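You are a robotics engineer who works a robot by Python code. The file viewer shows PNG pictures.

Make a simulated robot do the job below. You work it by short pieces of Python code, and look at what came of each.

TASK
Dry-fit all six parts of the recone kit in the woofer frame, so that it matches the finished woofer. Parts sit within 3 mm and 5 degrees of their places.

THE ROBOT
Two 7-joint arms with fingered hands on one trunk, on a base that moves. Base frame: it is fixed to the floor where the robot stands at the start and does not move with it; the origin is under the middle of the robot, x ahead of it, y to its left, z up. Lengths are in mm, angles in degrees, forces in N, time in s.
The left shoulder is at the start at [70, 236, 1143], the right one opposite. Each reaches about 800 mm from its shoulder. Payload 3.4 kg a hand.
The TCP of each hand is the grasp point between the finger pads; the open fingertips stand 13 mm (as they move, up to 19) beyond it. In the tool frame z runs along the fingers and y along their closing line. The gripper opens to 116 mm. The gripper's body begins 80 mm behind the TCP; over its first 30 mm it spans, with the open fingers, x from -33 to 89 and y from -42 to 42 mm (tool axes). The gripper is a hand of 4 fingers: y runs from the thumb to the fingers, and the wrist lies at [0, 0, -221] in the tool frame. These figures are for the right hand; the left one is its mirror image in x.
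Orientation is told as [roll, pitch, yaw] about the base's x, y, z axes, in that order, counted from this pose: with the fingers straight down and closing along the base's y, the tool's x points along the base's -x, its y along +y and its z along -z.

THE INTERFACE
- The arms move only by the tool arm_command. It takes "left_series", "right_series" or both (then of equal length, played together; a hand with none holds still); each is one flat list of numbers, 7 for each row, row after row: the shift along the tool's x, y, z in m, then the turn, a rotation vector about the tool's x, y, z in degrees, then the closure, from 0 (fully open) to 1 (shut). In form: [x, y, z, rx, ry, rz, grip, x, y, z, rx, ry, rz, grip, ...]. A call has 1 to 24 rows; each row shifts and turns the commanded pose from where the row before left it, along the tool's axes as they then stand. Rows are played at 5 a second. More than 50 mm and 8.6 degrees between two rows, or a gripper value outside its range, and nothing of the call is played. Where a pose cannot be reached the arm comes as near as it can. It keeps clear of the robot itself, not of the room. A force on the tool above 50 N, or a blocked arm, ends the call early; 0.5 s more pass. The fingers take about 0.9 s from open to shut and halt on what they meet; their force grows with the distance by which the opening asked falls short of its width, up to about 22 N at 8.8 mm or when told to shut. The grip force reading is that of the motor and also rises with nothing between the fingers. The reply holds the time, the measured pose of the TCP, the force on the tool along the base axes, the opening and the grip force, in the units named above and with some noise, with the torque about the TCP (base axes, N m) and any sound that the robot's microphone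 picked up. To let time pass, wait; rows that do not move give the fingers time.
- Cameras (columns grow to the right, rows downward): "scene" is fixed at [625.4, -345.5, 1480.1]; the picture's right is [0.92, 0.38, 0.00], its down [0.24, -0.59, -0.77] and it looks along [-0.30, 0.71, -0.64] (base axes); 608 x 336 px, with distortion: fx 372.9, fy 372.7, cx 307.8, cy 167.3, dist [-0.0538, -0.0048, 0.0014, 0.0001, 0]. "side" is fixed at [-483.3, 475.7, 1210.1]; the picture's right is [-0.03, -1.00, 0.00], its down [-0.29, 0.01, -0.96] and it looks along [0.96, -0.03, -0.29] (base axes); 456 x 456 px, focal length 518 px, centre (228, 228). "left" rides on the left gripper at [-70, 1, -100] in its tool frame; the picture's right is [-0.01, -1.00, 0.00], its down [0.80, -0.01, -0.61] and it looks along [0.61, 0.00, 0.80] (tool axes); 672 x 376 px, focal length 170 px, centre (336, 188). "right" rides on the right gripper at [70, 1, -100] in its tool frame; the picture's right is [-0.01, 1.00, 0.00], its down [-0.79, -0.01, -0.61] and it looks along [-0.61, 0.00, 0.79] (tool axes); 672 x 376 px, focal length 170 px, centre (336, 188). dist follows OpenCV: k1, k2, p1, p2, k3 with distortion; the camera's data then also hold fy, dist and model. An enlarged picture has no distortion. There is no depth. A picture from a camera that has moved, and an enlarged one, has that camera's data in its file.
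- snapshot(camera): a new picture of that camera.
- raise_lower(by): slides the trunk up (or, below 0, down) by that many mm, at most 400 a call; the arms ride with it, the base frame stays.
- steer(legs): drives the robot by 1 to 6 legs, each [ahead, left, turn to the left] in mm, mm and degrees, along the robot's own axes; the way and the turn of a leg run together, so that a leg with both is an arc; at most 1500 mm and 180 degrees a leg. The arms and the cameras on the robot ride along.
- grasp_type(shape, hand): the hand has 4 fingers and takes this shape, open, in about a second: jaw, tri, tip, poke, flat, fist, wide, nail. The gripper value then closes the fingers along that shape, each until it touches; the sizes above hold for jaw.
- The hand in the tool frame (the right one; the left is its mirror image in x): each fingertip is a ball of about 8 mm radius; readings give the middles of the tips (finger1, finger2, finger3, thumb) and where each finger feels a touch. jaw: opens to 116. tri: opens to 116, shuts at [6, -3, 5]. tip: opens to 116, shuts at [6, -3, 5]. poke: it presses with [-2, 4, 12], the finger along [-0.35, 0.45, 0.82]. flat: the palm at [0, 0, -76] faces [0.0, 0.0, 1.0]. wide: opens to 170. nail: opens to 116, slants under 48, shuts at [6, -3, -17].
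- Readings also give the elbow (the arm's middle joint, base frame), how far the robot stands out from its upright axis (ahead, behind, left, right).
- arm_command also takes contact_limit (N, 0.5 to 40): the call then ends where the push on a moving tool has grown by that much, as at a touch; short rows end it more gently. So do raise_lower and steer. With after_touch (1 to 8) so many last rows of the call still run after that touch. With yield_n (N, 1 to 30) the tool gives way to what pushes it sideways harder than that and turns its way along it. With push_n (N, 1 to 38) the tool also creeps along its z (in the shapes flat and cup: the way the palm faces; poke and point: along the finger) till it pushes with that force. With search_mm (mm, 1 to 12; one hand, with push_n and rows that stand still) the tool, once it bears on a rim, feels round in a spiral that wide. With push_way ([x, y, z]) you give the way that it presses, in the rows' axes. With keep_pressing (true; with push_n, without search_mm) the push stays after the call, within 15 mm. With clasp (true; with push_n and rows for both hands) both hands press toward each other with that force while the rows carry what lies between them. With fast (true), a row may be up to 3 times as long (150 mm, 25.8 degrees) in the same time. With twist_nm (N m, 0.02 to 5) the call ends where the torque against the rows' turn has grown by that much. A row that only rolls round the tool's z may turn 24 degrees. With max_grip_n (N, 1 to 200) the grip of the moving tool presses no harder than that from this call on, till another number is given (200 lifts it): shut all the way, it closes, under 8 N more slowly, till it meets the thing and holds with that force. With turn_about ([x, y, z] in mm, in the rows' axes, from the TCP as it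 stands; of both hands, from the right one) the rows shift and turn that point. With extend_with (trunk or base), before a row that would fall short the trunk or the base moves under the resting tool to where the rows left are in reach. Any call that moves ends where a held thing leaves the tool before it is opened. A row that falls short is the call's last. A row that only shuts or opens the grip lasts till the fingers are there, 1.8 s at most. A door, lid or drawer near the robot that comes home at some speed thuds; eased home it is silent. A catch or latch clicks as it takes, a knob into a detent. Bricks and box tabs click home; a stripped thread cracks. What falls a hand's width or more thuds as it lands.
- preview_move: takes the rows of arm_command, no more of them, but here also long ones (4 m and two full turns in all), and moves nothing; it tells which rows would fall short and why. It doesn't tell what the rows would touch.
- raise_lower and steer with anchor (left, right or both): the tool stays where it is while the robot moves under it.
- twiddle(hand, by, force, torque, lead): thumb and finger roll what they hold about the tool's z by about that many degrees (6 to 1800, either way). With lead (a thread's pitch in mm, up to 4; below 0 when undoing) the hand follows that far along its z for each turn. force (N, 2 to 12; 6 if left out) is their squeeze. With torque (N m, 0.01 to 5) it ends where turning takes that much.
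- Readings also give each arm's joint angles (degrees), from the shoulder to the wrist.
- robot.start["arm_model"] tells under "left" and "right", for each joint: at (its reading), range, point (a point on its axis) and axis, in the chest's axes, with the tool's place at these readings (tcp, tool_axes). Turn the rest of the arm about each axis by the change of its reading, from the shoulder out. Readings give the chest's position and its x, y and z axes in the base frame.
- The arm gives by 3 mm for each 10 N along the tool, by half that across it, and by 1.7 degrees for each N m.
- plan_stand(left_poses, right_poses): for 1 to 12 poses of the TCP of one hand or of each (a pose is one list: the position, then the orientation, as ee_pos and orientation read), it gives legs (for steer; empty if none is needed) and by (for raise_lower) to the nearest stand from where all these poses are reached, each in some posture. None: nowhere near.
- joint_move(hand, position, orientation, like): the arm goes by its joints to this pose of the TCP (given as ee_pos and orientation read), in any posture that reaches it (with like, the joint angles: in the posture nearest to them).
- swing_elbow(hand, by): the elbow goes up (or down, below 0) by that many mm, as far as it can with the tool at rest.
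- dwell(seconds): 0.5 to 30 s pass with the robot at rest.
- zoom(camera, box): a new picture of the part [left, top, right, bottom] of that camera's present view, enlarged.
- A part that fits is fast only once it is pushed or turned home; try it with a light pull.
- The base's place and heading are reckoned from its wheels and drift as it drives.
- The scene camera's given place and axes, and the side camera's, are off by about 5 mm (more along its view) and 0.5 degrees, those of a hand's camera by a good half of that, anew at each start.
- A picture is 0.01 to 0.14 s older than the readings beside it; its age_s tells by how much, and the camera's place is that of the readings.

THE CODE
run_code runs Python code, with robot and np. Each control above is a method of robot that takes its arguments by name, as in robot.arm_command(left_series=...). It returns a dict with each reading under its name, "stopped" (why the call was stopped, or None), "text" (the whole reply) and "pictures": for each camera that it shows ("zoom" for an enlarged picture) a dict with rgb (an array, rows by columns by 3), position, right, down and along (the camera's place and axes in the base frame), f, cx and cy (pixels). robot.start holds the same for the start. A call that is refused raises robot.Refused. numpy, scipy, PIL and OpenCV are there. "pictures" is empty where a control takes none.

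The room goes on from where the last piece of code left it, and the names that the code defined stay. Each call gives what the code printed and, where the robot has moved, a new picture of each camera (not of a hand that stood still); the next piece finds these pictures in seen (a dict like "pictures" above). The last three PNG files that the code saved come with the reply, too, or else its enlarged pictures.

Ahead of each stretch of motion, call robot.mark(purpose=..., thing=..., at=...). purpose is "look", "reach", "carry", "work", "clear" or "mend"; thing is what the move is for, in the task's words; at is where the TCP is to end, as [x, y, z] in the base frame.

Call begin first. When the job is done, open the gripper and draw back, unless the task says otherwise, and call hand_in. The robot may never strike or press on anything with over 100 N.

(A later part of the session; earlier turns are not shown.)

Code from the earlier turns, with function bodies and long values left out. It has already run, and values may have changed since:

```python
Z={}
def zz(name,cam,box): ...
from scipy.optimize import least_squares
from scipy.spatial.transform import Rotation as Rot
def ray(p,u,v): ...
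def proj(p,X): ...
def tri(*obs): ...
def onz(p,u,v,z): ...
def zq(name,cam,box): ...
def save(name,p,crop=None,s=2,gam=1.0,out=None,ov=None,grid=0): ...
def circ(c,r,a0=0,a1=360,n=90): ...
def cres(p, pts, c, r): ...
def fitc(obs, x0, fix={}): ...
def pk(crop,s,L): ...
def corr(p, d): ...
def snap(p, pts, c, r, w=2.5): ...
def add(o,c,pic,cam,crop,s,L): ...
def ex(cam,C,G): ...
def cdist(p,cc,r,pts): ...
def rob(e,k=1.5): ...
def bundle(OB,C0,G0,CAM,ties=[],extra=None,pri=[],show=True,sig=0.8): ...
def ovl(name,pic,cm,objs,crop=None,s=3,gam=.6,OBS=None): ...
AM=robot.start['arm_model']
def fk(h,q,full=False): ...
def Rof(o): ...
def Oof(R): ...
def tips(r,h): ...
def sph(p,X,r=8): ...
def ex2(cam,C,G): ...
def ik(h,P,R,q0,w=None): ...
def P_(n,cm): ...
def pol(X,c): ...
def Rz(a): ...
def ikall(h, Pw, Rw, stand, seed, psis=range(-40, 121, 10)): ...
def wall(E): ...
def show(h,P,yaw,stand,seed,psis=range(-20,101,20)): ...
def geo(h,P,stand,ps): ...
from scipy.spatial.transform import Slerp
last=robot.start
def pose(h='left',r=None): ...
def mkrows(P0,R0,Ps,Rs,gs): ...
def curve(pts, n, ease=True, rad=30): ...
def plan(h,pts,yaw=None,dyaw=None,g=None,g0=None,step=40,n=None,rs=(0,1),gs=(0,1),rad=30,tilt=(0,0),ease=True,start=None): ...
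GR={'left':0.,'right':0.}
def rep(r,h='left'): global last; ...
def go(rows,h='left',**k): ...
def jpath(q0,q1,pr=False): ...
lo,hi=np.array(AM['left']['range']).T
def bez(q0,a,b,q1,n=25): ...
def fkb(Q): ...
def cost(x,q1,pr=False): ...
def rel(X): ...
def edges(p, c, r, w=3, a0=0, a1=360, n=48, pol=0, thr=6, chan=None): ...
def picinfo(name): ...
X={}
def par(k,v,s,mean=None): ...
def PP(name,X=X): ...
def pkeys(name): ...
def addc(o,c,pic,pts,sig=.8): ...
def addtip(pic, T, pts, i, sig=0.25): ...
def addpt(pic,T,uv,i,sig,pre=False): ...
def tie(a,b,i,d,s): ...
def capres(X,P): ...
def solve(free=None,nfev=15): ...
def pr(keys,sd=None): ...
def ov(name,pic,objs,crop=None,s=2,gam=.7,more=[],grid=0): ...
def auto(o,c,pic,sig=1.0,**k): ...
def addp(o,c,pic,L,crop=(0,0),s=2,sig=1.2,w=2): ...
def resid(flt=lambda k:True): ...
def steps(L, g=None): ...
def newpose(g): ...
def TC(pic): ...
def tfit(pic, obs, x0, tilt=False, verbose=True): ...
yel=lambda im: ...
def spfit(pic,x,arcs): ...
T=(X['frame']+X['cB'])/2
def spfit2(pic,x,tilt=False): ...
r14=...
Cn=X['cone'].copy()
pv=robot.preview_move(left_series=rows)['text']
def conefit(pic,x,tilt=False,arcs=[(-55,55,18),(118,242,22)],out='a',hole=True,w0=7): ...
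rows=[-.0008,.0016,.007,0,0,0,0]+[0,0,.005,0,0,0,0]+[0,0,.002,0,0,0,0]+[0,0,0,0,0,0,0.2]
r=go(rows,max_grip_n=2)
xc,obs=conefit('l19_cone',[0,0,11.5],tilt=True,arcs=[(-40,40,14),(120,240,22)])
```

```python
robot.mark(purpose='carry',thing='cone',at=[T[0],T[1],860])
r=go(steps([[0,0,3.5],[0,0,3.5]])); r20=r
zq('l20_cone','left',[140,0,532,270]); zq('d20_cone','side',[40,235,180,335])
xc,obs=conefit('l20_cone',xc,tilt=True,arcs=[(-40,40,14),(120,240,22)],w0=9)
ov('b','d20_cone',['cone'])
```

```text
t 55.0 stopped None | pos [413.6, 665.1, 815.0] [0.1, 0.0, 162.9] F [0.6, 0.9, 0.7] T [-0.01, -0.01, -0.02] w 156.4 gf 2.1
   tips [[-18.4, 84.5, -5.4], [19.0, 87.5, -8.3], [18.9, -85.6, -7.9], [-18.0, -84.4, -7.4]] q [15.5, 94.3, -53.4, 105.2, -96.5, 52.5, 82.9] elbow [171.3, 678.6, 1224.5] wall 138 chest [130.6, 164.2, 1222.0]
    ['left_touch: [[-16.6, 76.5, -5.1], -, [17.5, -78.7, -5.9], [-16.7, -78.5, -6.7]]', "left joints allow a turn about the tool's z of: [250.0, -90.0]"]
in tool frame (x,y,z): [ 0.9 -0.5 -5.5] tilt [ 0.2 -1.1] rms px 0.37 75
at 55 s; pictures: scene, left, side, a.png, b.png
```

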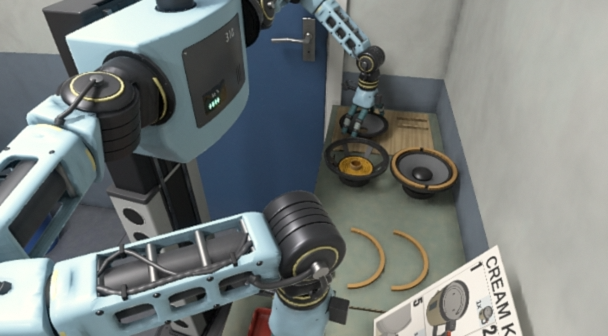

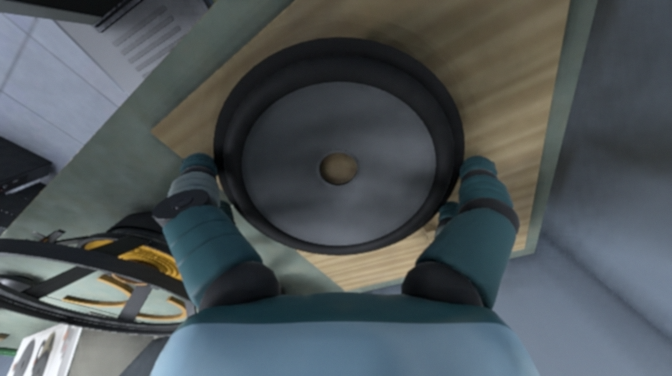

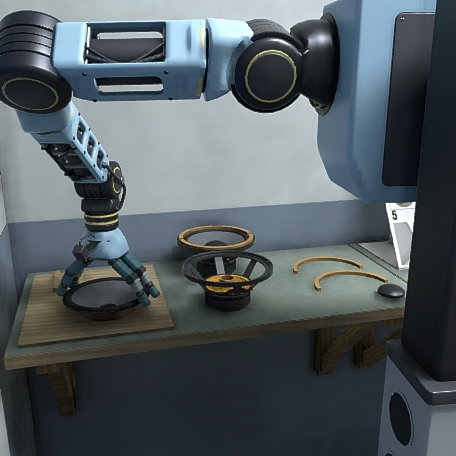

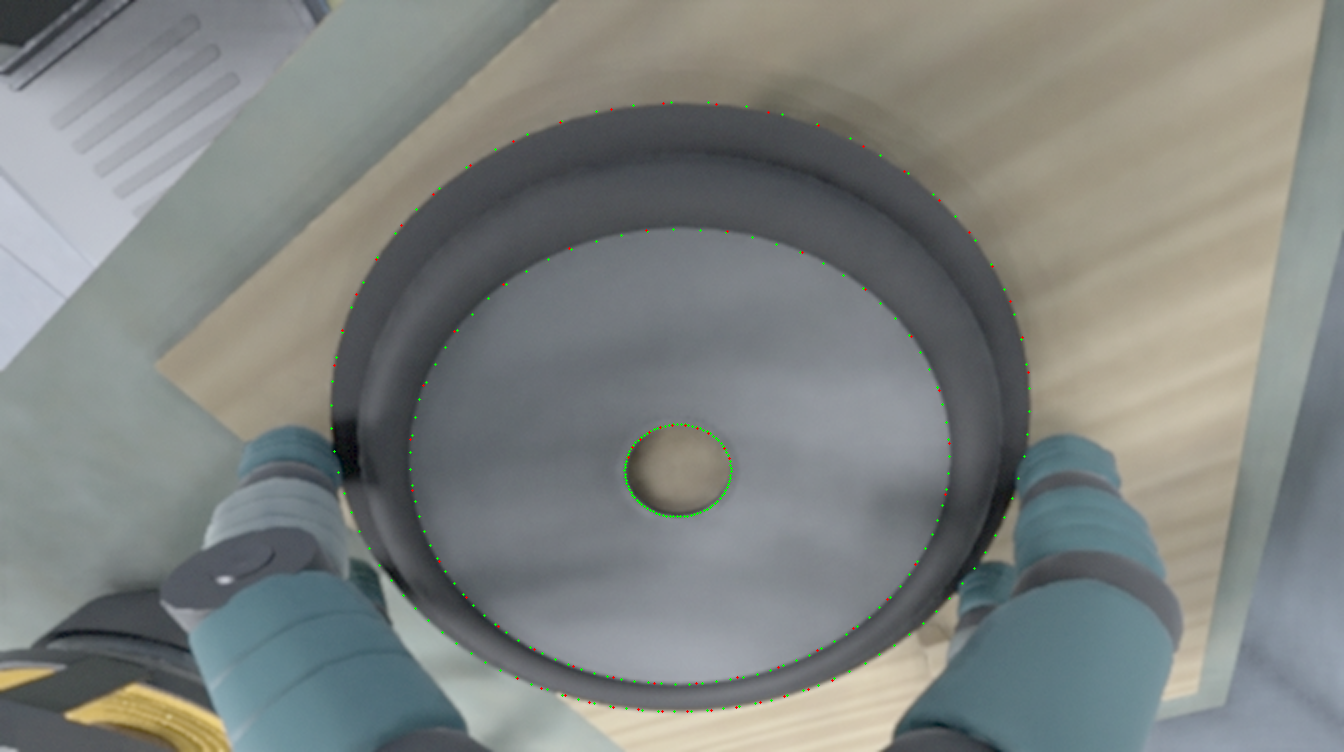

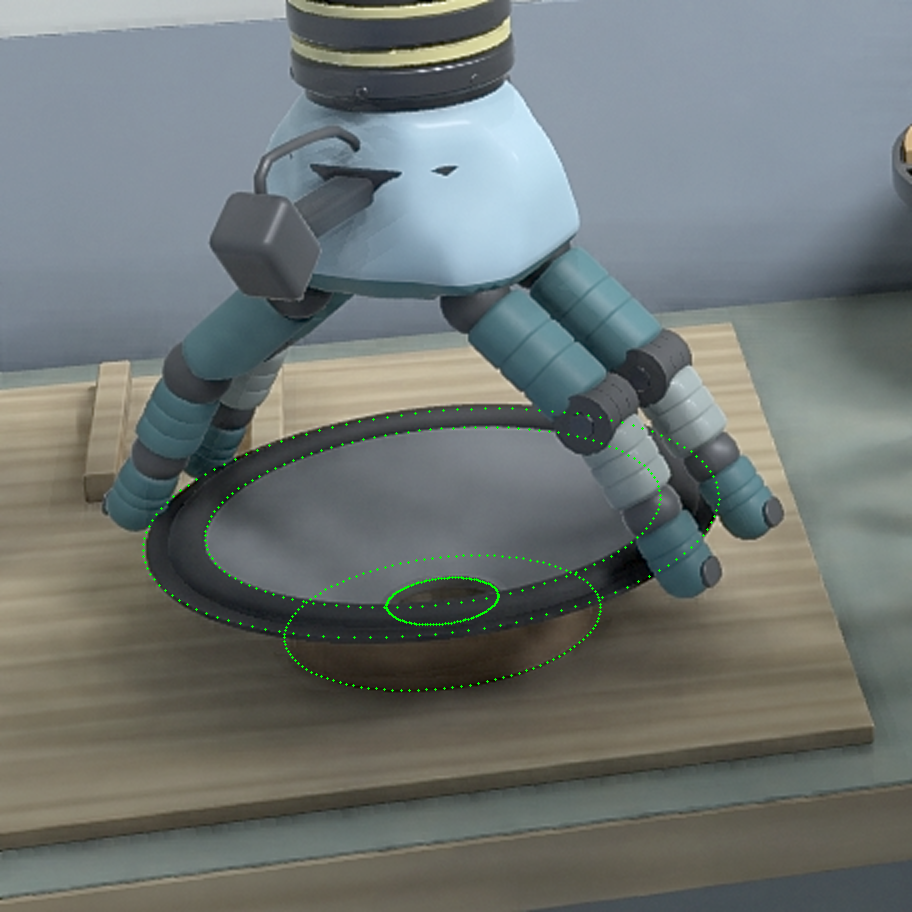

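```python
robot.mark(purpose='mend',thing='cone',at=[414,665,860])
r=go(steps([[0,0,3],[0,0,20],[0,0,22]],g=[0,0,0]))
r=robot.grasp_type(shape='tri',hand='left'); rep(r); GR['left']=0.; r21=r
zq('d21_cone','side',[40,195,180,335]); zq('s21_cone','scene',[328,80,400,150]); zq('l21_cone','left',[140,30,532,300]); newpose('l21')
ov('a','d21_cone',[]); ov('b','s21_cone',[])
xc,obs=conefit('l21_cone',[0,0,-40],tilt=True,arcs=[(-40,40,14),(120,240,22)],w0=9,out='c')
```

```text
t 56.1 stopped None | pos [415.0, 664.2, 860.2] [0.0, 0.0, 162.9] F [-0.5, 0.4, -0.6] T [0.02, 0.03, -0.03] w 170.2 gf 0.2
   tips [[-18.7, 94.4, -12.8], [18.3, 93.7, -13.5], [18.9, -94.5, -14.3], [-18.2, -94.1, -13.3]] q [17.7, 101.0, -51.6, 110.3, -91.3, 55.0, 82.2] elbow [164.8, 677.5, 1256.1] wall 137 chest [130.5, 164.0, 1221.9]
    ["left joints allow a turn about the tool's z of: [250.0, -90.0]"]
t 57.0 stopped None | pos [415.1, 664.2, 859.9] [0.1, 0.0, 162.9] F [-0.3, 0.2, 0.7] T [0.0, 0.0, -0.02] w 114.9 gf 0.1
   tips [[-18.9, 66.9, 3.9], [19.1, 67.1, 4.1], [19.2, -66.8, 3.8], [-18.4, -65.6, 3.8]] q [17.7, 101.0, -51.6, 110.2, -91.2, 55.1, 82.1] elbow [164.8, 677.5, 1256.1] wall 137 chest [130.6, 164.2, 1222.0]
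in tool frame (x,y,z): [ 0.7 -0.7 39.5] tilt [-0.4 -1.7] rms px 0.34 73
at 57 s; pictures: scene, left, side, a.png, b.png, c.png
```

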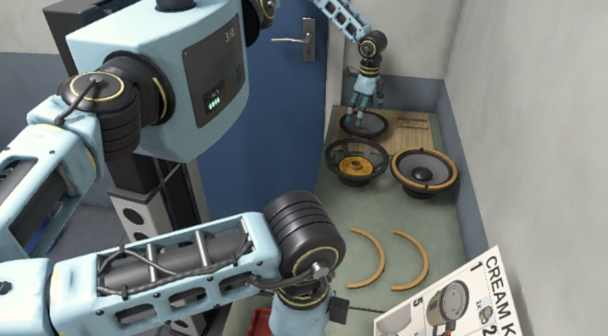

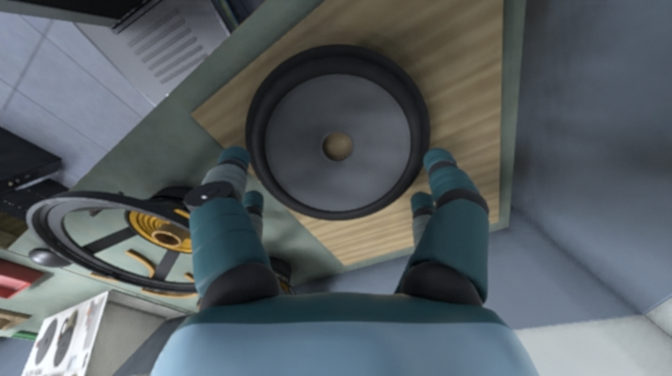

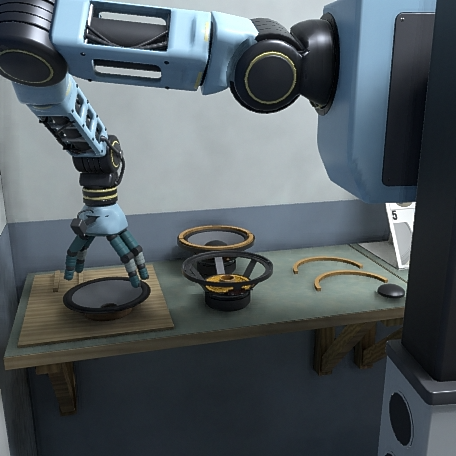

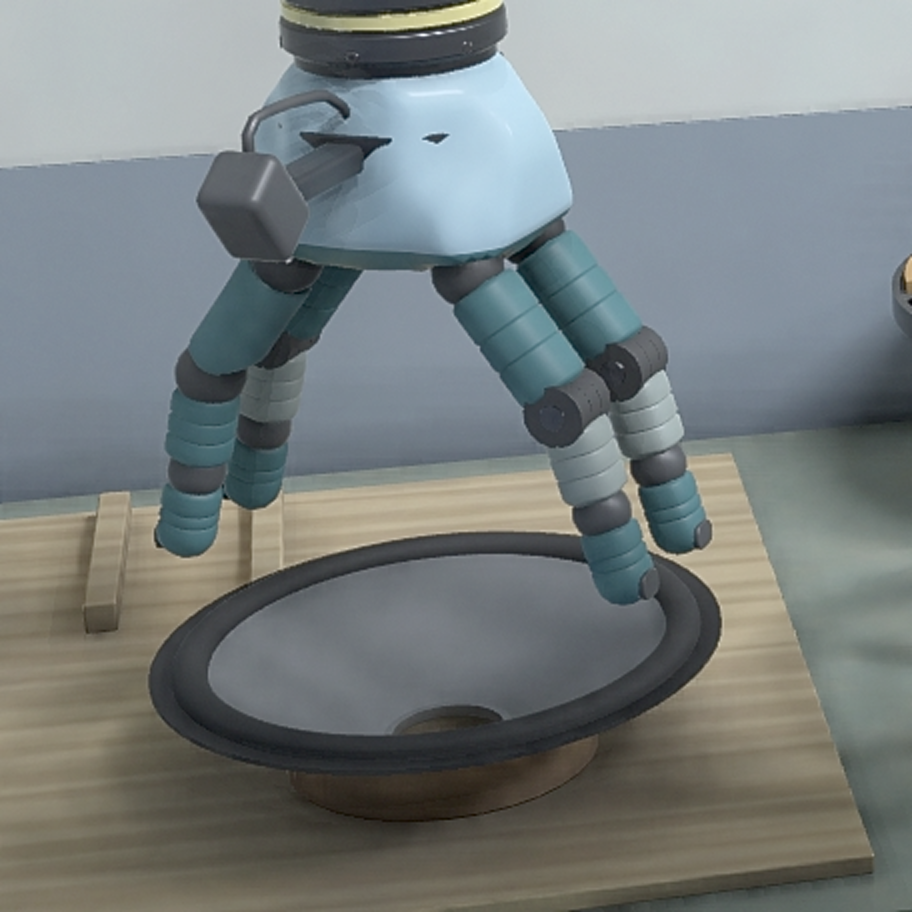

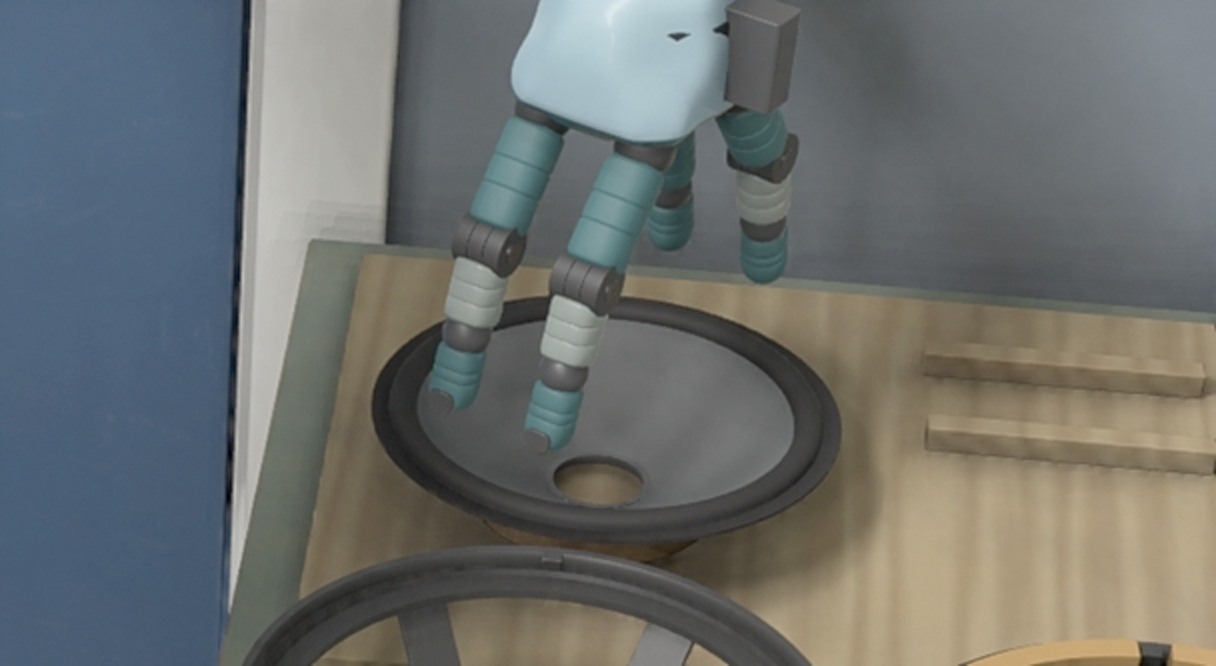

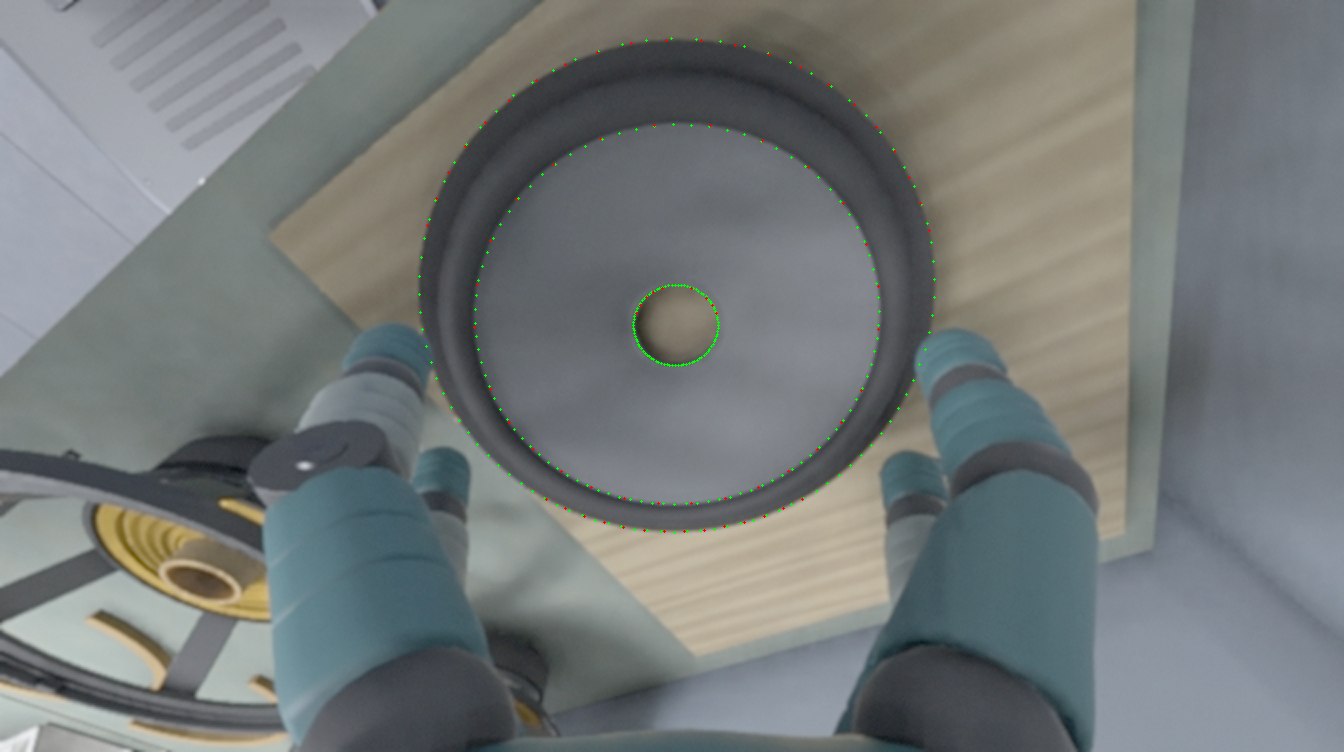

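```python
def Rtilt(psi,beta):
    p,b=np.radians([psi,beta]); z=np.array([np.cos(b)*np.cos(p),np.cos(b)*np.sin(p),-np.sin(b)]); x=np.array([np.sin(p),-np.cos(p),0])
    return np.stack([x,np.cross(z,x),z],1)
def showR(P,R,stand,seed,psis):
    d,o=ikall('left',np.array(P,float),R,stand,seed,psis); print(np.round(P),'d',round(d))
    for ps,q,m,E,e in o: print('  ',ps,q.round(0),'margin',round(m),'E',E.round(0),'wall',round(wall(E)),'' if e<3 else 'ERR')
def U(a): return np.array([np.cos(np.radians(a)),np.sin(np.radians(a)),0])
qn=last['left_joint angles']
for phi in(193,170):
    showR(np.r_[Cn,817]+U(phi)*61,Rtilt(phi-180,32),(125,160,4.8,1222),[0,70,-20,110,-90,40,30],[-60,-30,0,30])
for phi in(193,165):
  for b in(40,75):
    showR(np.r_[T,880]+U(phi)*58,Rtilt(phi-180,b),(125,160,4.8,1340),[0,60,-20,120,-90,40,30],[-40,0,40])
```

```text
[355. 652. 817.] d 355
   -60 [-29. -19.  62. 116.  72. -59. 107.] margin 4 E [ 68. 328. 983.] wall 456 
   -30 [-51.  -3.  43. 116.  85. -35. 113.] margin 15 E [ -18.  393. 1031.] wall 373 
   0 [-67.  18.  31. 116. 110. -11. 105.] margin -1 E [ -52.  485. 1098.] wall 276 
   30 [-81.  42.  24. 116.  79.  16. 153.] margin -15 E [ -24.  579. 1164.] wall 191 
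[355. 676. 817.] d 421
   -60 [-23.  -0.  67.  99.  79. -81.  94.] margin 23 E [ 79. 420. 967.] wall 369 
   -30 [-44.  12.  51.  99. 100. -60.  94.] margin 22 E [   5.  468. 1020.] wall 306 
   0 [-62.  29.  38.  99. 129. -40.  83.] margin 4 E [ -24.  535. 1092.] wall 234 
   30 [-79.  49.  31.  99. 178. -30.  49.] margin -14 E [   1.  604. 1165.] wall 172 
[396. 427. 880.] d 323
   -40 [-27.  57. -50. 124. 131.  62. 102.] margin 20 E [ 102.  614. 1182.] wall 185 
   0 [  43.   57. -128.  124.  146.   84.  128.] margin 18 E [ 263.  629. 1207.] wall 207 
   40 [  71.   26. -164.  124.  168.   98.  159.] margin -17 E [ 395.  536. 1233.] wall 327 
[396. 427. 880.] d 296
   -40 [ -27.   47.  -23.  131. -167.   74.   53.] margin -3 E [  98.  588. 1154.] wall 209 
   0 [  35.   70.  -92.  130. -159.   64.   89.] margin 5 E [ 227.  655. 1241.] wall 173 
   40 [  94.   45. -158.  130. -160.   51.  127.] margin -11 E [ 364.  606. 1328.] wall 251 
[397. 455. 880.] d 337
   -40 [ -54.    3.   16.  121. -116.   34.  -66.] margin 12 E [ -24.  408. 1156.] wall 357 
   0 [ -59.   39.    0.  121. -168.    8.   12.] margin -4 E [  -2.  559. 1205.] wall 215 
   40 [-41.  74. -33. 121. 116.  31. 113.] margin 23 E [ 116.  657. 1255.] wall 147 
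[397. 455. 880.] d 303
   -40 [ -38.   37.   -3.  129. -155.   69.    4.] margin 9 E [  55.  555. 1149.] wall 232 
   0 [ -18.   72.  -35.  129. -151.   53.   39.] margin 13 E [ 152.  657. 1240.] wall 154 
   40 [  98.   63. -161.  129. -161.   38.   83.] margin -14 E [ 293.  653. 1331.] wall 189
at 57 s; pictures: none, as the robot has not moved
```

```python
def axes0():
    m=AM['left']; R=np.eye(3); out=[]
    for i in range(7):
        a=np.array(m['axis'][i]);a=a/np.linalg.norm(a); out.append(R@a); R=R@Rot.from_rotvec(a*np.radians(-m['at'][i])).as_matrix()
    return np.round(out,2),np.round(R@np.array(m['tool_axes']).T,2)
A0,RT0=axes0(); print(A0.tolist(),RT0.tolist()); print(fk('left',np.zeros(7),True)[2].round(0))
```

```text
[[0.0, -1.0, -0.0], [1.0, 0.0, 0.0], [-0.0, -0.0, 1.0], [0.0, -1.0, -0.0], [-0.0, -0.0, 1.0], [0.0, -1.0, -0.0], [-0.0, -0.0, 1.0]] [[-0.0, 1.0, 0.0], [1.0, 0.0, 0.0], [0.0, 0.0, -1.0]]
[[  68.  168.    0.]
 [  68.  235.    0.]
 [  68.  235.  -82.]
 [  97.  235. -273.]
 [  68.  235. -370.]
 [  69.  235. -577.]
 [  69.  235. -632.]]
at 57 s; pictures: none, as the robot has not moved
```

```python
from scipy.optimize import brentq
pz=fk('left',np.zeros(7),True); Sh=pz[2][1]; eU=pz[2][3]-Sh; eF=pz[2][5]-pz[2][3]; RT0=pz[1]; LT=np.linalg.norm(pz[0]-pz[2][5])
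Ry=lambda a:Rot.from_euler('y',a,degrees=True).as_matrix()
q4s=np.linspace(12,160,149); d4=np.array([np.linalg.norm(eU+Ry(-a)@eF) for a in q4s])
def aik(Pw,Rw,zs,psis):
    B=Rz(4.8); c=np.array([131.3,163.3,zs]); P=B.T@(np.array(Pw,float)-c); R=B.T@Rw; W=P-LT*R[:,2]; d=np.linalg.norm(W-Sh)
    if d>d4[0] or d<d4[-1]: return None
    q4=np.interp(-d,-d4,q4s); w=eU+Ry(-q4)@eF; nl=w/d; el=eU-nl*(eU@nl); rad=np.linalg.norm(el); el/=rad
    n=(W-Sh)/d; e1=np.cross([0,0,1],n); e1/=np.linalg.norm(e1); e2=np.cross(n,e1)
    ps=np.radians(np.array(psis,float)); e=np.cos(ps)[:,None]*e1+np.sin(ps)[:,None]*e2
    Ml=np.stack([nl,el,np.cross(nl,el)]); Rs=np.stack([np.tile(n,(len(ps),1)),e,np.cross(n,e)],2)@Ml
    a=Rot.from_matrix(Rs).as_euler('YXZ',degrees=True); a[:,0]*=-1
    Rwr=np.transpose(Rs@Ry(-q4),(0,2,1))@R@RT0.T
    b=Rot.from_matrix(Rwr).as_euler('ZYZ',degrees=True); b=np.c_[(b[:,0]+360)%360-180,b[:,1],(b[:,2]+360)%360-180]
    Q=np.c_[a,np.full(len(ps),q4),b]; E=(Sh+n*(eU@nl)+rad*e)@B.T+c
    return Q,np.minimum(Q-lo,hi-Q).min(1),E,d
import warnings; warnings.simplefilter('ignore')
PS=np.arange(-90,61,10)
o=aik(*pose(r=r14),1140.2,[-20]); print(o[0].round(0),r14['left_joint angles'])
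def rng_(P,R,zs):
    o=aik(P,R,zs,PS)
    if o is None: return 'far'
    Q,m,E,d=o; ok=(m>8)&(Q[:,5]>12); i=np.argmax(np.where(Q[:,5]>12,m,-99))
    return f"d{d:.0f} ok psi {PS[ok].tolist()} best {PS[i]} {Q[i].round(0).astype(int).tolist()}"
for zs in(1222,):
    for phi in(165,180,193,210,225): print('pick',zs,phi,rng_(np.r_[Cn,817]+U(phi)*61,Rtilt(phi-180,32),zs))
for zs in(1222,1310,1380):
    for phi in(103,120,135,150,165,193):
        for b in(40,75): print('place',zs,phi,b,rng_(np.r_[T,880]+U(phi)*58,Rtilt(phi-180,b),zs))
```

```text
[[  22.   65.  -34.  133. -114.   99.  122.]] [31.5, 68.6, -44.2, 133.3, -110.9, 95.1, 124.3]
pick 1222 165 d436 ok psi [-90, -80, -70, -60, -50, -40, -30, -20, -10] best -50 [-29, 7, 61, 94, -93, 78, -88]
pick 1222 180 d390 ok psi [-90, -80, -70, -60, -50, -40, -30, -20] best -40 [-40, -1, 54, 107, -91, 57, -79]
pick 1222 193 d355 ok psi [-50, -40, -30, -20] best -30 [-50, -3, 43, 116, -95, 35, -67]
pick 1222 210 d320 ok psi [-40, -30] best -40 [-52, -11, 34, 125, -135, 20, -29]
pick 1222 225 d307 ok psi [-60, -50, -40, 30, 40, 50] best 40 [-43, 80, -32, 128, 145, 80, 134]
place 1222 103 40 d396 ok psi [-50, -40, -30, -20, -10, 0, 10] best -20 [-30, 52, 19, 105, -75, 79, -89]
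place 1222 103 75 d317 ok psi [-50, -40, -30, -20, -10, 0] best -30 [-20, 52, 10, 125, -114, 92, -59]
place 1222 120 40 d347 ok psi [-60, -50, -40, -30, -20, -10] best -40 [-35, 27, 32, 118, -92, 83, -77]
place 1222 120 75 d287 ok psi [-50, -40, -30, -20, -10, 0] best -50 [-22, 31, 18, 132, -129, 103, -51]
place 1222 135 40 d304 ok psi [-80, -70, -60, -50, -40, -30, -20] best -70 [-26, -5, 44, 128, -114, 98, -77]
place 1222 135 75 d260 ok psi [] best -60 [-25, 20, 20, 138, -140, 106, -43]
place 1222 150 40 d262 ok psi [] best -70 [-35, -16, 42, 138, -119, 86, -72]
place 1222 150 75 d236 ok psi [] best -80 [-24, 0, 20, 144, -158, 110, -43]
place 1222 165 40 d229 ok psi [] best -60 [-54, -16, 28, 145, -125, 60, -60]
place 1222 165 75 d218 ok psi [] best -80 [-29, 1, 14, 148, -164, 106, -24]
place 1222 193 40 d207 ok psi [] best -90 [-67, 18, -8, 150, 146, 40, 46]
place 1222 193 75 d207 ok psi [] best -60 [-30, 30, -5, 150, -165, 100, 36]
place 1310 103 40 d447 ok psi [-60, -50, -40, -30, -20, -10, 0, 10, 20, 30, 40] best 20 [-3, 76, -40, 91, -42, 51, -115]
place 1310 103 75 d362 ok psi [-70, -60, -50, -40, -30, -20, -10, 0, 10, 20] best -30 [-20, 47, 0, 114, -122, 81, -66]
place 1310 120 40 d405 ok psi [-80, -70, -60, -50, -40, -30, -20, -10, 0, 10, 20, 30, 40] best 40 [4, 88, -62, 103, -9, 29, -132]
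place 1310 120 75 d335 ok psi [-70, -60, -50, -40, -30, -20, -10, 0, 10, 20] best -50 [-25, 27, 11, 121, -137, 89, -59]
place 1310 135 40 d368 ok psi [-80, -70, -60, -50, -40, -30, -20, -10, 0, 10] best -50 [-36, 8, 31, 113, -106, 74, -84]
place 1310 135 75 d313 ok psi [-70, -60, -50, -40, -30, -20, -10, 0, 10, 20] best -50 [-31, 25, 11, 126, -142, 85, -43]
place 1310 150 40 d334 ok psi [-60, -50, -40, -30, -20] best -50 [-44, -1, 29, 121, -112, 61, -78]
place 1310 150 75 d294 ok psi [-60, -50, -40, -30, -20, -10, 0, 10, 20] best -50 [-36, 25, 9, 131, -148, 81, -25]
place 1310 165 40 d309 ok psi [-60, -50, -40, 50] best 50 [-31, 84, -45, 127, 119, 38, 117]
place 1310 165 75 d279 ok psi [-50, -40, -30, -20, -10, 0, 10, 20] best -40 [-39, 37, 1, 134, -153, 74, 5]
place 1310 193 40 d293 ok psi [-80, -70, -60, -50, -40, -30, -20, -10, 0] best -60 [-49, 44, -25, 131, 131, 51, 85]
place 1310 193 75 d270 ok psi [] best 10 [69, 71, -123, 136, -155, 63, 97]
place 1380 103 40 d495 ok psi [-80, -70, -60, -50, -40, -30, -20, -10, 0, 10, 20, 30, 40, 50] best 0 [-7, 56, -26, 74, -61, 61, -115]
place 1380 103 75 d408 ok psi [-70, -60, -50, -40, -30, -20, -10, 0, 10, 20, 30] best -20 [-13, 51, -16, 102, -121, 66, -67]
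place 1380 120 40 d457 ok psi [-90, -80, -70, -60, -50, -40, -30, -20, -10, 0, 10, 20, 30, 40, 50, 60] best 20 [-19, 66, -30, 87, -39, 37, -118]
place 1380 120 75 d384 ok psi [-70, -60, -50, -40, -30, -20, -10, 0, 10, 20, 30] best -20 [-23, 50, -11, 109, -128, 62, -47]
place 1380 135 40 d425 ok psi [-80, -70, -60, -50, -40, -30, -20, -10, 0, 10, 20, 30, 40] best 30 [-31, 69, -28, 97, -13, 19, -135]
place 1380 135 75 d365 ok psi [-70, -60, -50, -40, -30, -20, -10, 0, 10, 20, 30] best -10 [-25, 58, -17, 114, -133, 53, -21]
place 1380 150 40 d396 ok psi [-70, -60, -50, -40, -30, -20, -10, 0, 40, 50, 60] best 60 [30, 77, -108, 105, 90, 31, 145]
place 1380 150 75 d349 ok psi [-60, -50, -40, -30, -20, -10, 0, 10, 20, 30] best 0 [-19, 67, -32, 118, -143, 47, 11]
place 1380 165 40 d375 ok psi [-60, -50, -40, -30, -20, 20, 30, 40, 50, 60] best 40 [-27, 69, -47, 111, 109, 30, 119]
place 1380 165 75 d336 ok psi [-30, -20, -10, 0, 10] best -10 [-23, 61, -29, 121, -154, 53, 30]
place 1380 193 40 d362 ok psi [-90, -80, -70, -60, -50, -40, -30, -20, -10, 0, 10] best -50 [-33, 47, -42, 114, 125, 53, 101]
place 1380 193 75 d329 ok psi [] best 20 [67, 58, -132, 122, -162, 55, 108]
at 57 s; pictures: none, as the robot has not moved
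```

```python
def tiltcam(p,x):
    q=dict(p); Rt=Rot.from_rotvec([np.radians(x[3]),np.radians(x[4]),0]).as_matrix().T
    q['position']=Rt@(p['position']-x[:3])+x[:3]
    for a in('right','down','along'): q[a]=Rt@p[a]
    return q
def wfit(x,specs,ws=(7,3,2),fixed=[],outs={},gam=.55,prior=None):
    # specs: (pic, dz, r, [(a0,a1,n)], pol, chan); fixed: (pic,dz,r,pts)
    x=np.array(x,float); cams={s[0]:PP(s[0]) for s in list(specs)+list(fixed)}
    for w in ws:
        obs=list(fixed)
        for pic,dz,r,arcs,pol,ch in specs:
            q=tiltcam(cams[pic],x)
            pts=np.concatenate([edges(q,x[:3]+[0,0,dz],r,w=w,a0=a,a1=b,n=n,pol=pol,thr=5,chan=ch) for a,b,n in arcs])
            if len(pts): obs.append((pic,dz,r,pts))
        f=lambda x:np.concatenate([rob(cdist(tiltcam(cams[pic],x),x[:3]+[0,0,dz],r,pts),1.) for pic,dz,r,pts in obs]+([prior(x)] if prior else []))
        s=least_squares(f,x); x=s.x
    print('pose',np.round(x,2).tolist(),[(o[0],o[2],len(o[3]),round(float(np.sqrt(np.mean(cdist(tiltcam(cams[o[0]],x),x[:3]+[0,0,o[1]],o[2],o[3])**2))),1)) for o in obs])
    for nm,pic in outs.items():
        q=tiltcam(cams[pic],x)
        save(nm,Z[pic],None,2,gam,ov=[(proj(q,circ(x[:3]+[0,0,dz],r))-.5,(0,255,0)) for dz,r in {(o[1],o[2]) for o in obs}]+[(o[3]-.5,(255,0,0)) for o in obs if o[0]==pic])
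    return x
def Rc(x): return Rot.from_rotvec([np.radians(x[3]),np.radians(x[4]),0]).as_matrix()
xw=wfit([415.5,665,820.3,0,0],[('s21_cone',0,80.,[(0,45,6),(170,230,8),(330,360,4)],1,None),('s21_cone',.3,63.7,[(20,70,6),(170,200,4)],-1,None),('s21_cone',-27.2,15.7,[(20,160,8)],0,None),
  ('d21_cone',0,80.,[(60,120,8),(265,290,4)],1,None),('d21_cone',.3,63.7,[(-40,90,12)],-1,None),('l21_cone',0,80.,[(-50,20,8),(110,220,12)],1,None),('l21_cone',.3,63.7,[(0,350,20)],-1,None)],outs={'a':'s21_cone','b':'d21_cone'})
phi=182
def conept(x,phi,u,v): return x[:3]+Rc(x)@(U(phi)*u+[0,0,v])
Rg=Rc(xw)@Rtilt(phi-180,32)
Pg=conept(xw,phi,56.5,-3.5)-4.5*Rg[:,2]; print(Pg,Oof(Rg))
def plan3(pts,Rs,n,g=None,g0=None,gs=(0,1),rs=(0,1),rad=25,start=None,ease=True):
    P0,R0=start or pose(); Ps,t,L=curve([P0]+list(pts),n,ease,rad)
    f=np.clip((t-rs[0])/(rs[1]-rs[0]),0,1)
    RR=[Rs(a) for a in f] if callable(Rs) else Slerp([0,1],Rot.from_matrix([R0,Rs]))(f).as_matrix()
    g0=GR['left'] if g0 is None else g0; g=g0 if g is None else g
    rows=mkrows(P0,R0,Ps,RR,g0+(g-g0)*np.clip((t-gs[0])/(gs[1]-gs[0]),0,1))
    a=np.array(rows).reshape(-1,7); print('rows',n,'max step',(np.linalg.norm(a[:,:3],axis=1).max()*1000).round(1),'max turn',np.linalg.norm(a[:,3:6],axis=1).max().round(1))
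    return rows,Ps,RR
Ppre=Pg+U(phi)*38+[0,0,3]
rows,Ps,RR=plan3([[370,663,880],Ppre+U(phi)*12+[0,0,45],Ppre+U(phi)*8+[0,0,4],Ppre],Rg,17,g=1-22/116,gs=(0,.5),rs=(0,.75))
print(robot.preview_move(left_series=rows)['text'])
for p_,R_ in list(zip(Ps,RR))[::2]: print(p_.round(0),'wrist',(p_-221*R_[:,2]).round(0),round(wall(p_-221*R_[:,2])),'cam wall',round(wall(p_+R_@[-89,0,-100])),rng_(p_,R_,1222))
```

```text
pose [416.61, 664.72, 819.44, -0.72, -1.16] [('s21_cone', 80.0, 18, 1.0), ('s21_cone', 63.7, 9, 0.9), ('s21_cone', 15.7, 8, 1.0), ('d21_cone', 80.0, 12, 0.6), ('d21_cone', 63.7, 11, 0.4), ('l21_cone', 80.0, 19, 1.2), ('l21_cone', 63.7, 20, 0.2)]
[356.4 662.6 817.1] [-59.1   0.8  92. ]
rows 17 max step 9.7 max turn 7.5
every row is in reach
left fingertips at the last pose, as now bent (base frame): [[286.0, 679.0, 760.0], [288.0, 641.0, 760.0], [356.0, 645.0, 875.0], [354.0, 682.0, 874.0]]
[411. 664. 862.] wrist [ 403.  659. 1083.] 209 cam wall 159 d367 ok psi [-50, -40, -30, -20, -10, 0] best -20 [-35, 56, 29, 113, -121, 89, 70]
[393. 664. 870.] wrist [ 350.  639. 1085.] 216 cam wall 147 d322 ok psi [-60, -50, -40, -30, -20, -10] best -40 [-34, 32, 38, 124, -138, 93, 47]
[374. 663. 875.] wrist [ 295.  627. 1078.] 216 cam wall 133 d290 ok psi [-70, -60, -50, -40, -30, -20] best -60 [-28, 8, 47, 132, -148, 91, 15]
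[355. 662. 876.] wrist [ 240.  623. 1060.] 207 cam wall 119 d280 ok psi [-80, -70, -60, -50, -40, -30] best -70 [-24, -8, 59, 134, -143, 85, -15]
[336. 662. 872.] wrist [ 188.  628. 1033.] 191 cam wall 104 d294 ok psi [-60, -50, -40, -30] best -50 [-39, -8, 59, 131, -122, 68, -31]
[317. 661. 866.] wrist [ 143.  641. 1001.] 168 cam wall 90 d327 ok psi [-50, -40, -30] best -40 [-44, -9, 61, 123, -100, 62, -58]
[308. 661. 850.] wrist [119. 656. 963.] 148 cam wall 81 d367 ok psi [-60, -50, -40, -30, -20] best -30 [-49, -4, 58, 113, -83, 58, -80]
[310. 661. 830.] wrist [120. 656. 944.] 148 cam wall 81 d381 ok psi [-60, -50, -40, -30, -20] best -30 [-48, -4, 56, 109, -82, 57, -83]
[318. 661. 820.] wrist [129. 656. 933.] 150 cam wall 83 d388 ok psi [-60, -50, -40, -30, -20] best -30 [-47, -2, 54, 108, -83, 55, -83]
at 57 s; pictures: scene, side, a.png, b.png
```

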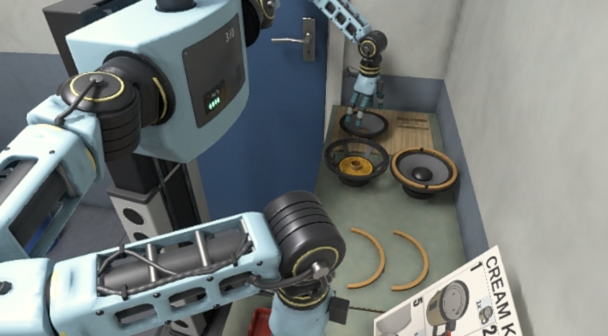

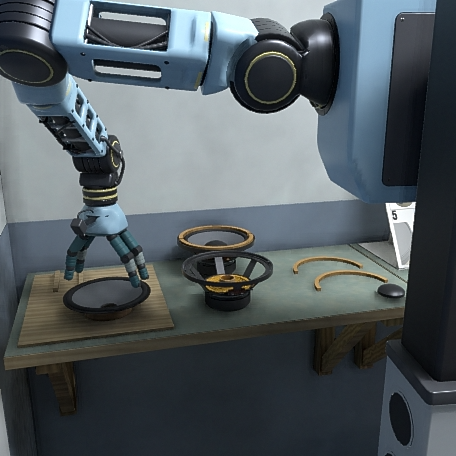

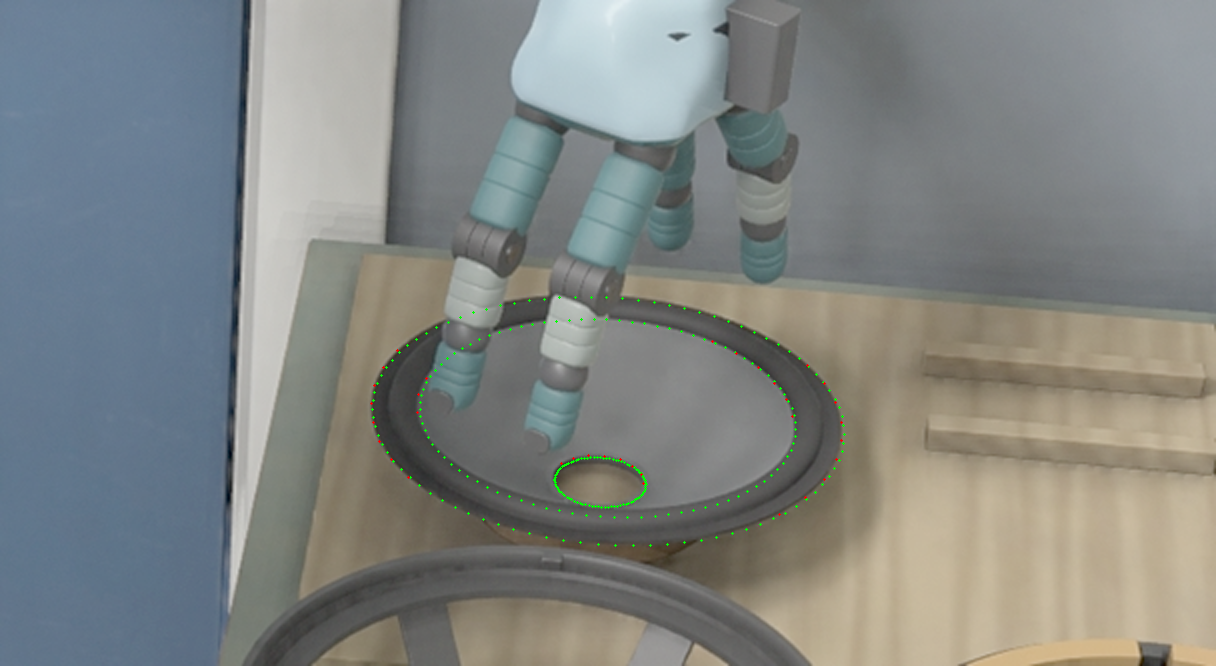

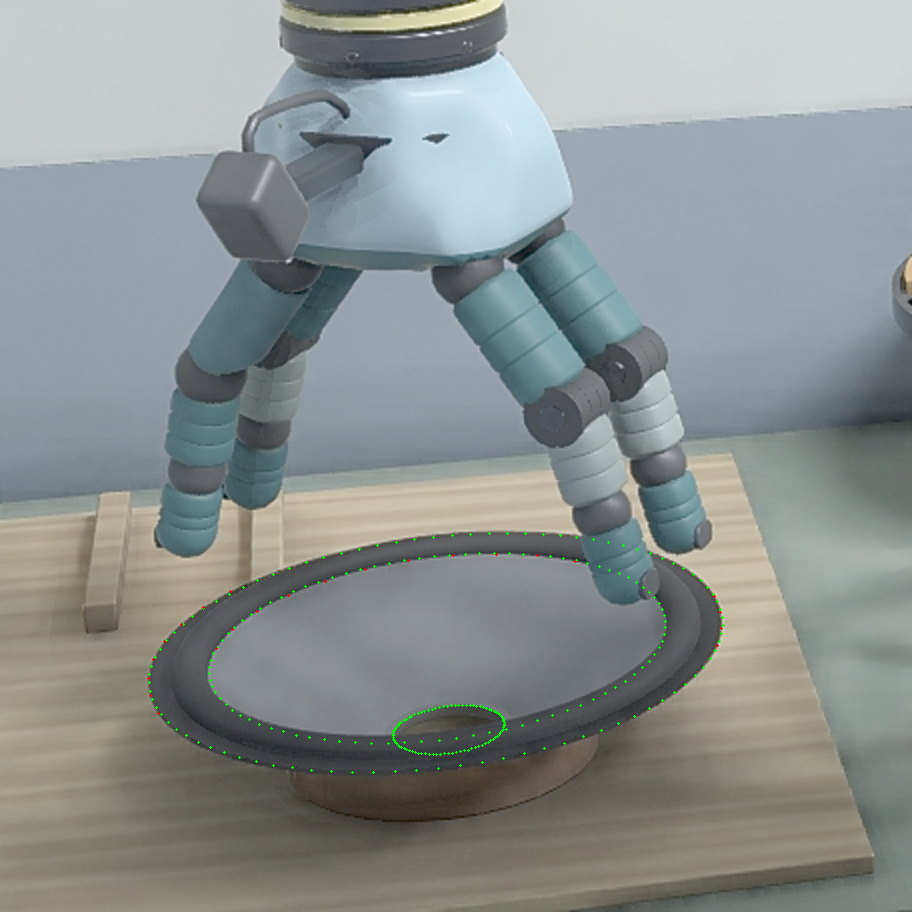

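```python
robot.mark(purpose='reach',thing='cone',at=[float(v) for v in Pg])
r=robot.grasp_type(shape='jaw',hand='left'); rep(r); GR['left']=0.
rows,Ps,RR=plan3([[370,663,880],Ppre+U(phi)*12+[0,0,45],Ppre+U(phi)*8+[0,0,4],Ppre],Rg,17,g=1-22/116,gs=(0,.5),rs=(0,.75))
r=go(rows); r22=r
zq('d22_cone','side',[40,235,180,345]); zq('s22_cone','scene',[305,95,395,150]); zq('l22_cone','left',[200,90,472,260]); newpose('l22')
tp=lambda pic,r:[(sph(PP(pic),T_,7.5),(255,255,0)) for T_ in tips(r,'left')]
ov('a','d22_cone',[],more=tp('d22_cone',r)); ov('b','s22_cone',[],more=tp('s22_cone',r)); ov('c','l22_cone',[])
print(Ppre,(tips(r,'left')-xw[:3])@Rc(xw)@Rz(phi))
```

```text
t 57.9 stopped None | pos [415.1, 664.3, 859.9] [0.1, 0.0, 162.9] F [-0.1, 0.1, 0.3] T [-0.02, 0.01, -0.02] w 114.8 gf 0.0
   tips [[-19.4, 66.1, 4.8], [19.1, 66.4, 3.9], [18.8, -66.6, 4.6], [-18.4, -65.6, 3.8]] q [17.7, 101.0, -51.6, 110.2, -91.2, 55.1, 82.1] elbow [164.8, 677.5, 1256.1] wall 137 chest [130.6, 164.2, 1222.0]
rows 17 max step 9.7 max turn 7.5
t 62.4 stopped None | pos [317.1, 662.8, 819.1] [-59.2, 0.8, 91.7] F [0.0, -0.2, 0.7] T [-0.02, 0.03, -0.01] w 22.5 gf 0.1
   tips [[-19.5, 18.7, 4.4], [18.6, 19.3, 4.4], [18.8, -19.5, 4.7], [-18.4, -18.7, 5.0]] q [61.0, 106.7, -145.8, 106.8, -102.1, -51.1, -7.4] elbow [88.8, 664.2, 1237.1] wall 133 chest [129.1, 164.1, 1225.3]
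    ["left joints allow a turn about the tool's z of: [160.0, -180.0]"]
[318.4 661.3 820.1] [[105.6 -21.1 -16.6]
 [106.1  17.  -17. ]
 [ 85.3  17.3  15.7]
 [ 85.3 -19.9  14.9]]
at 62 s; pictures: scene, left, side, a.png, b.png, c.png
```

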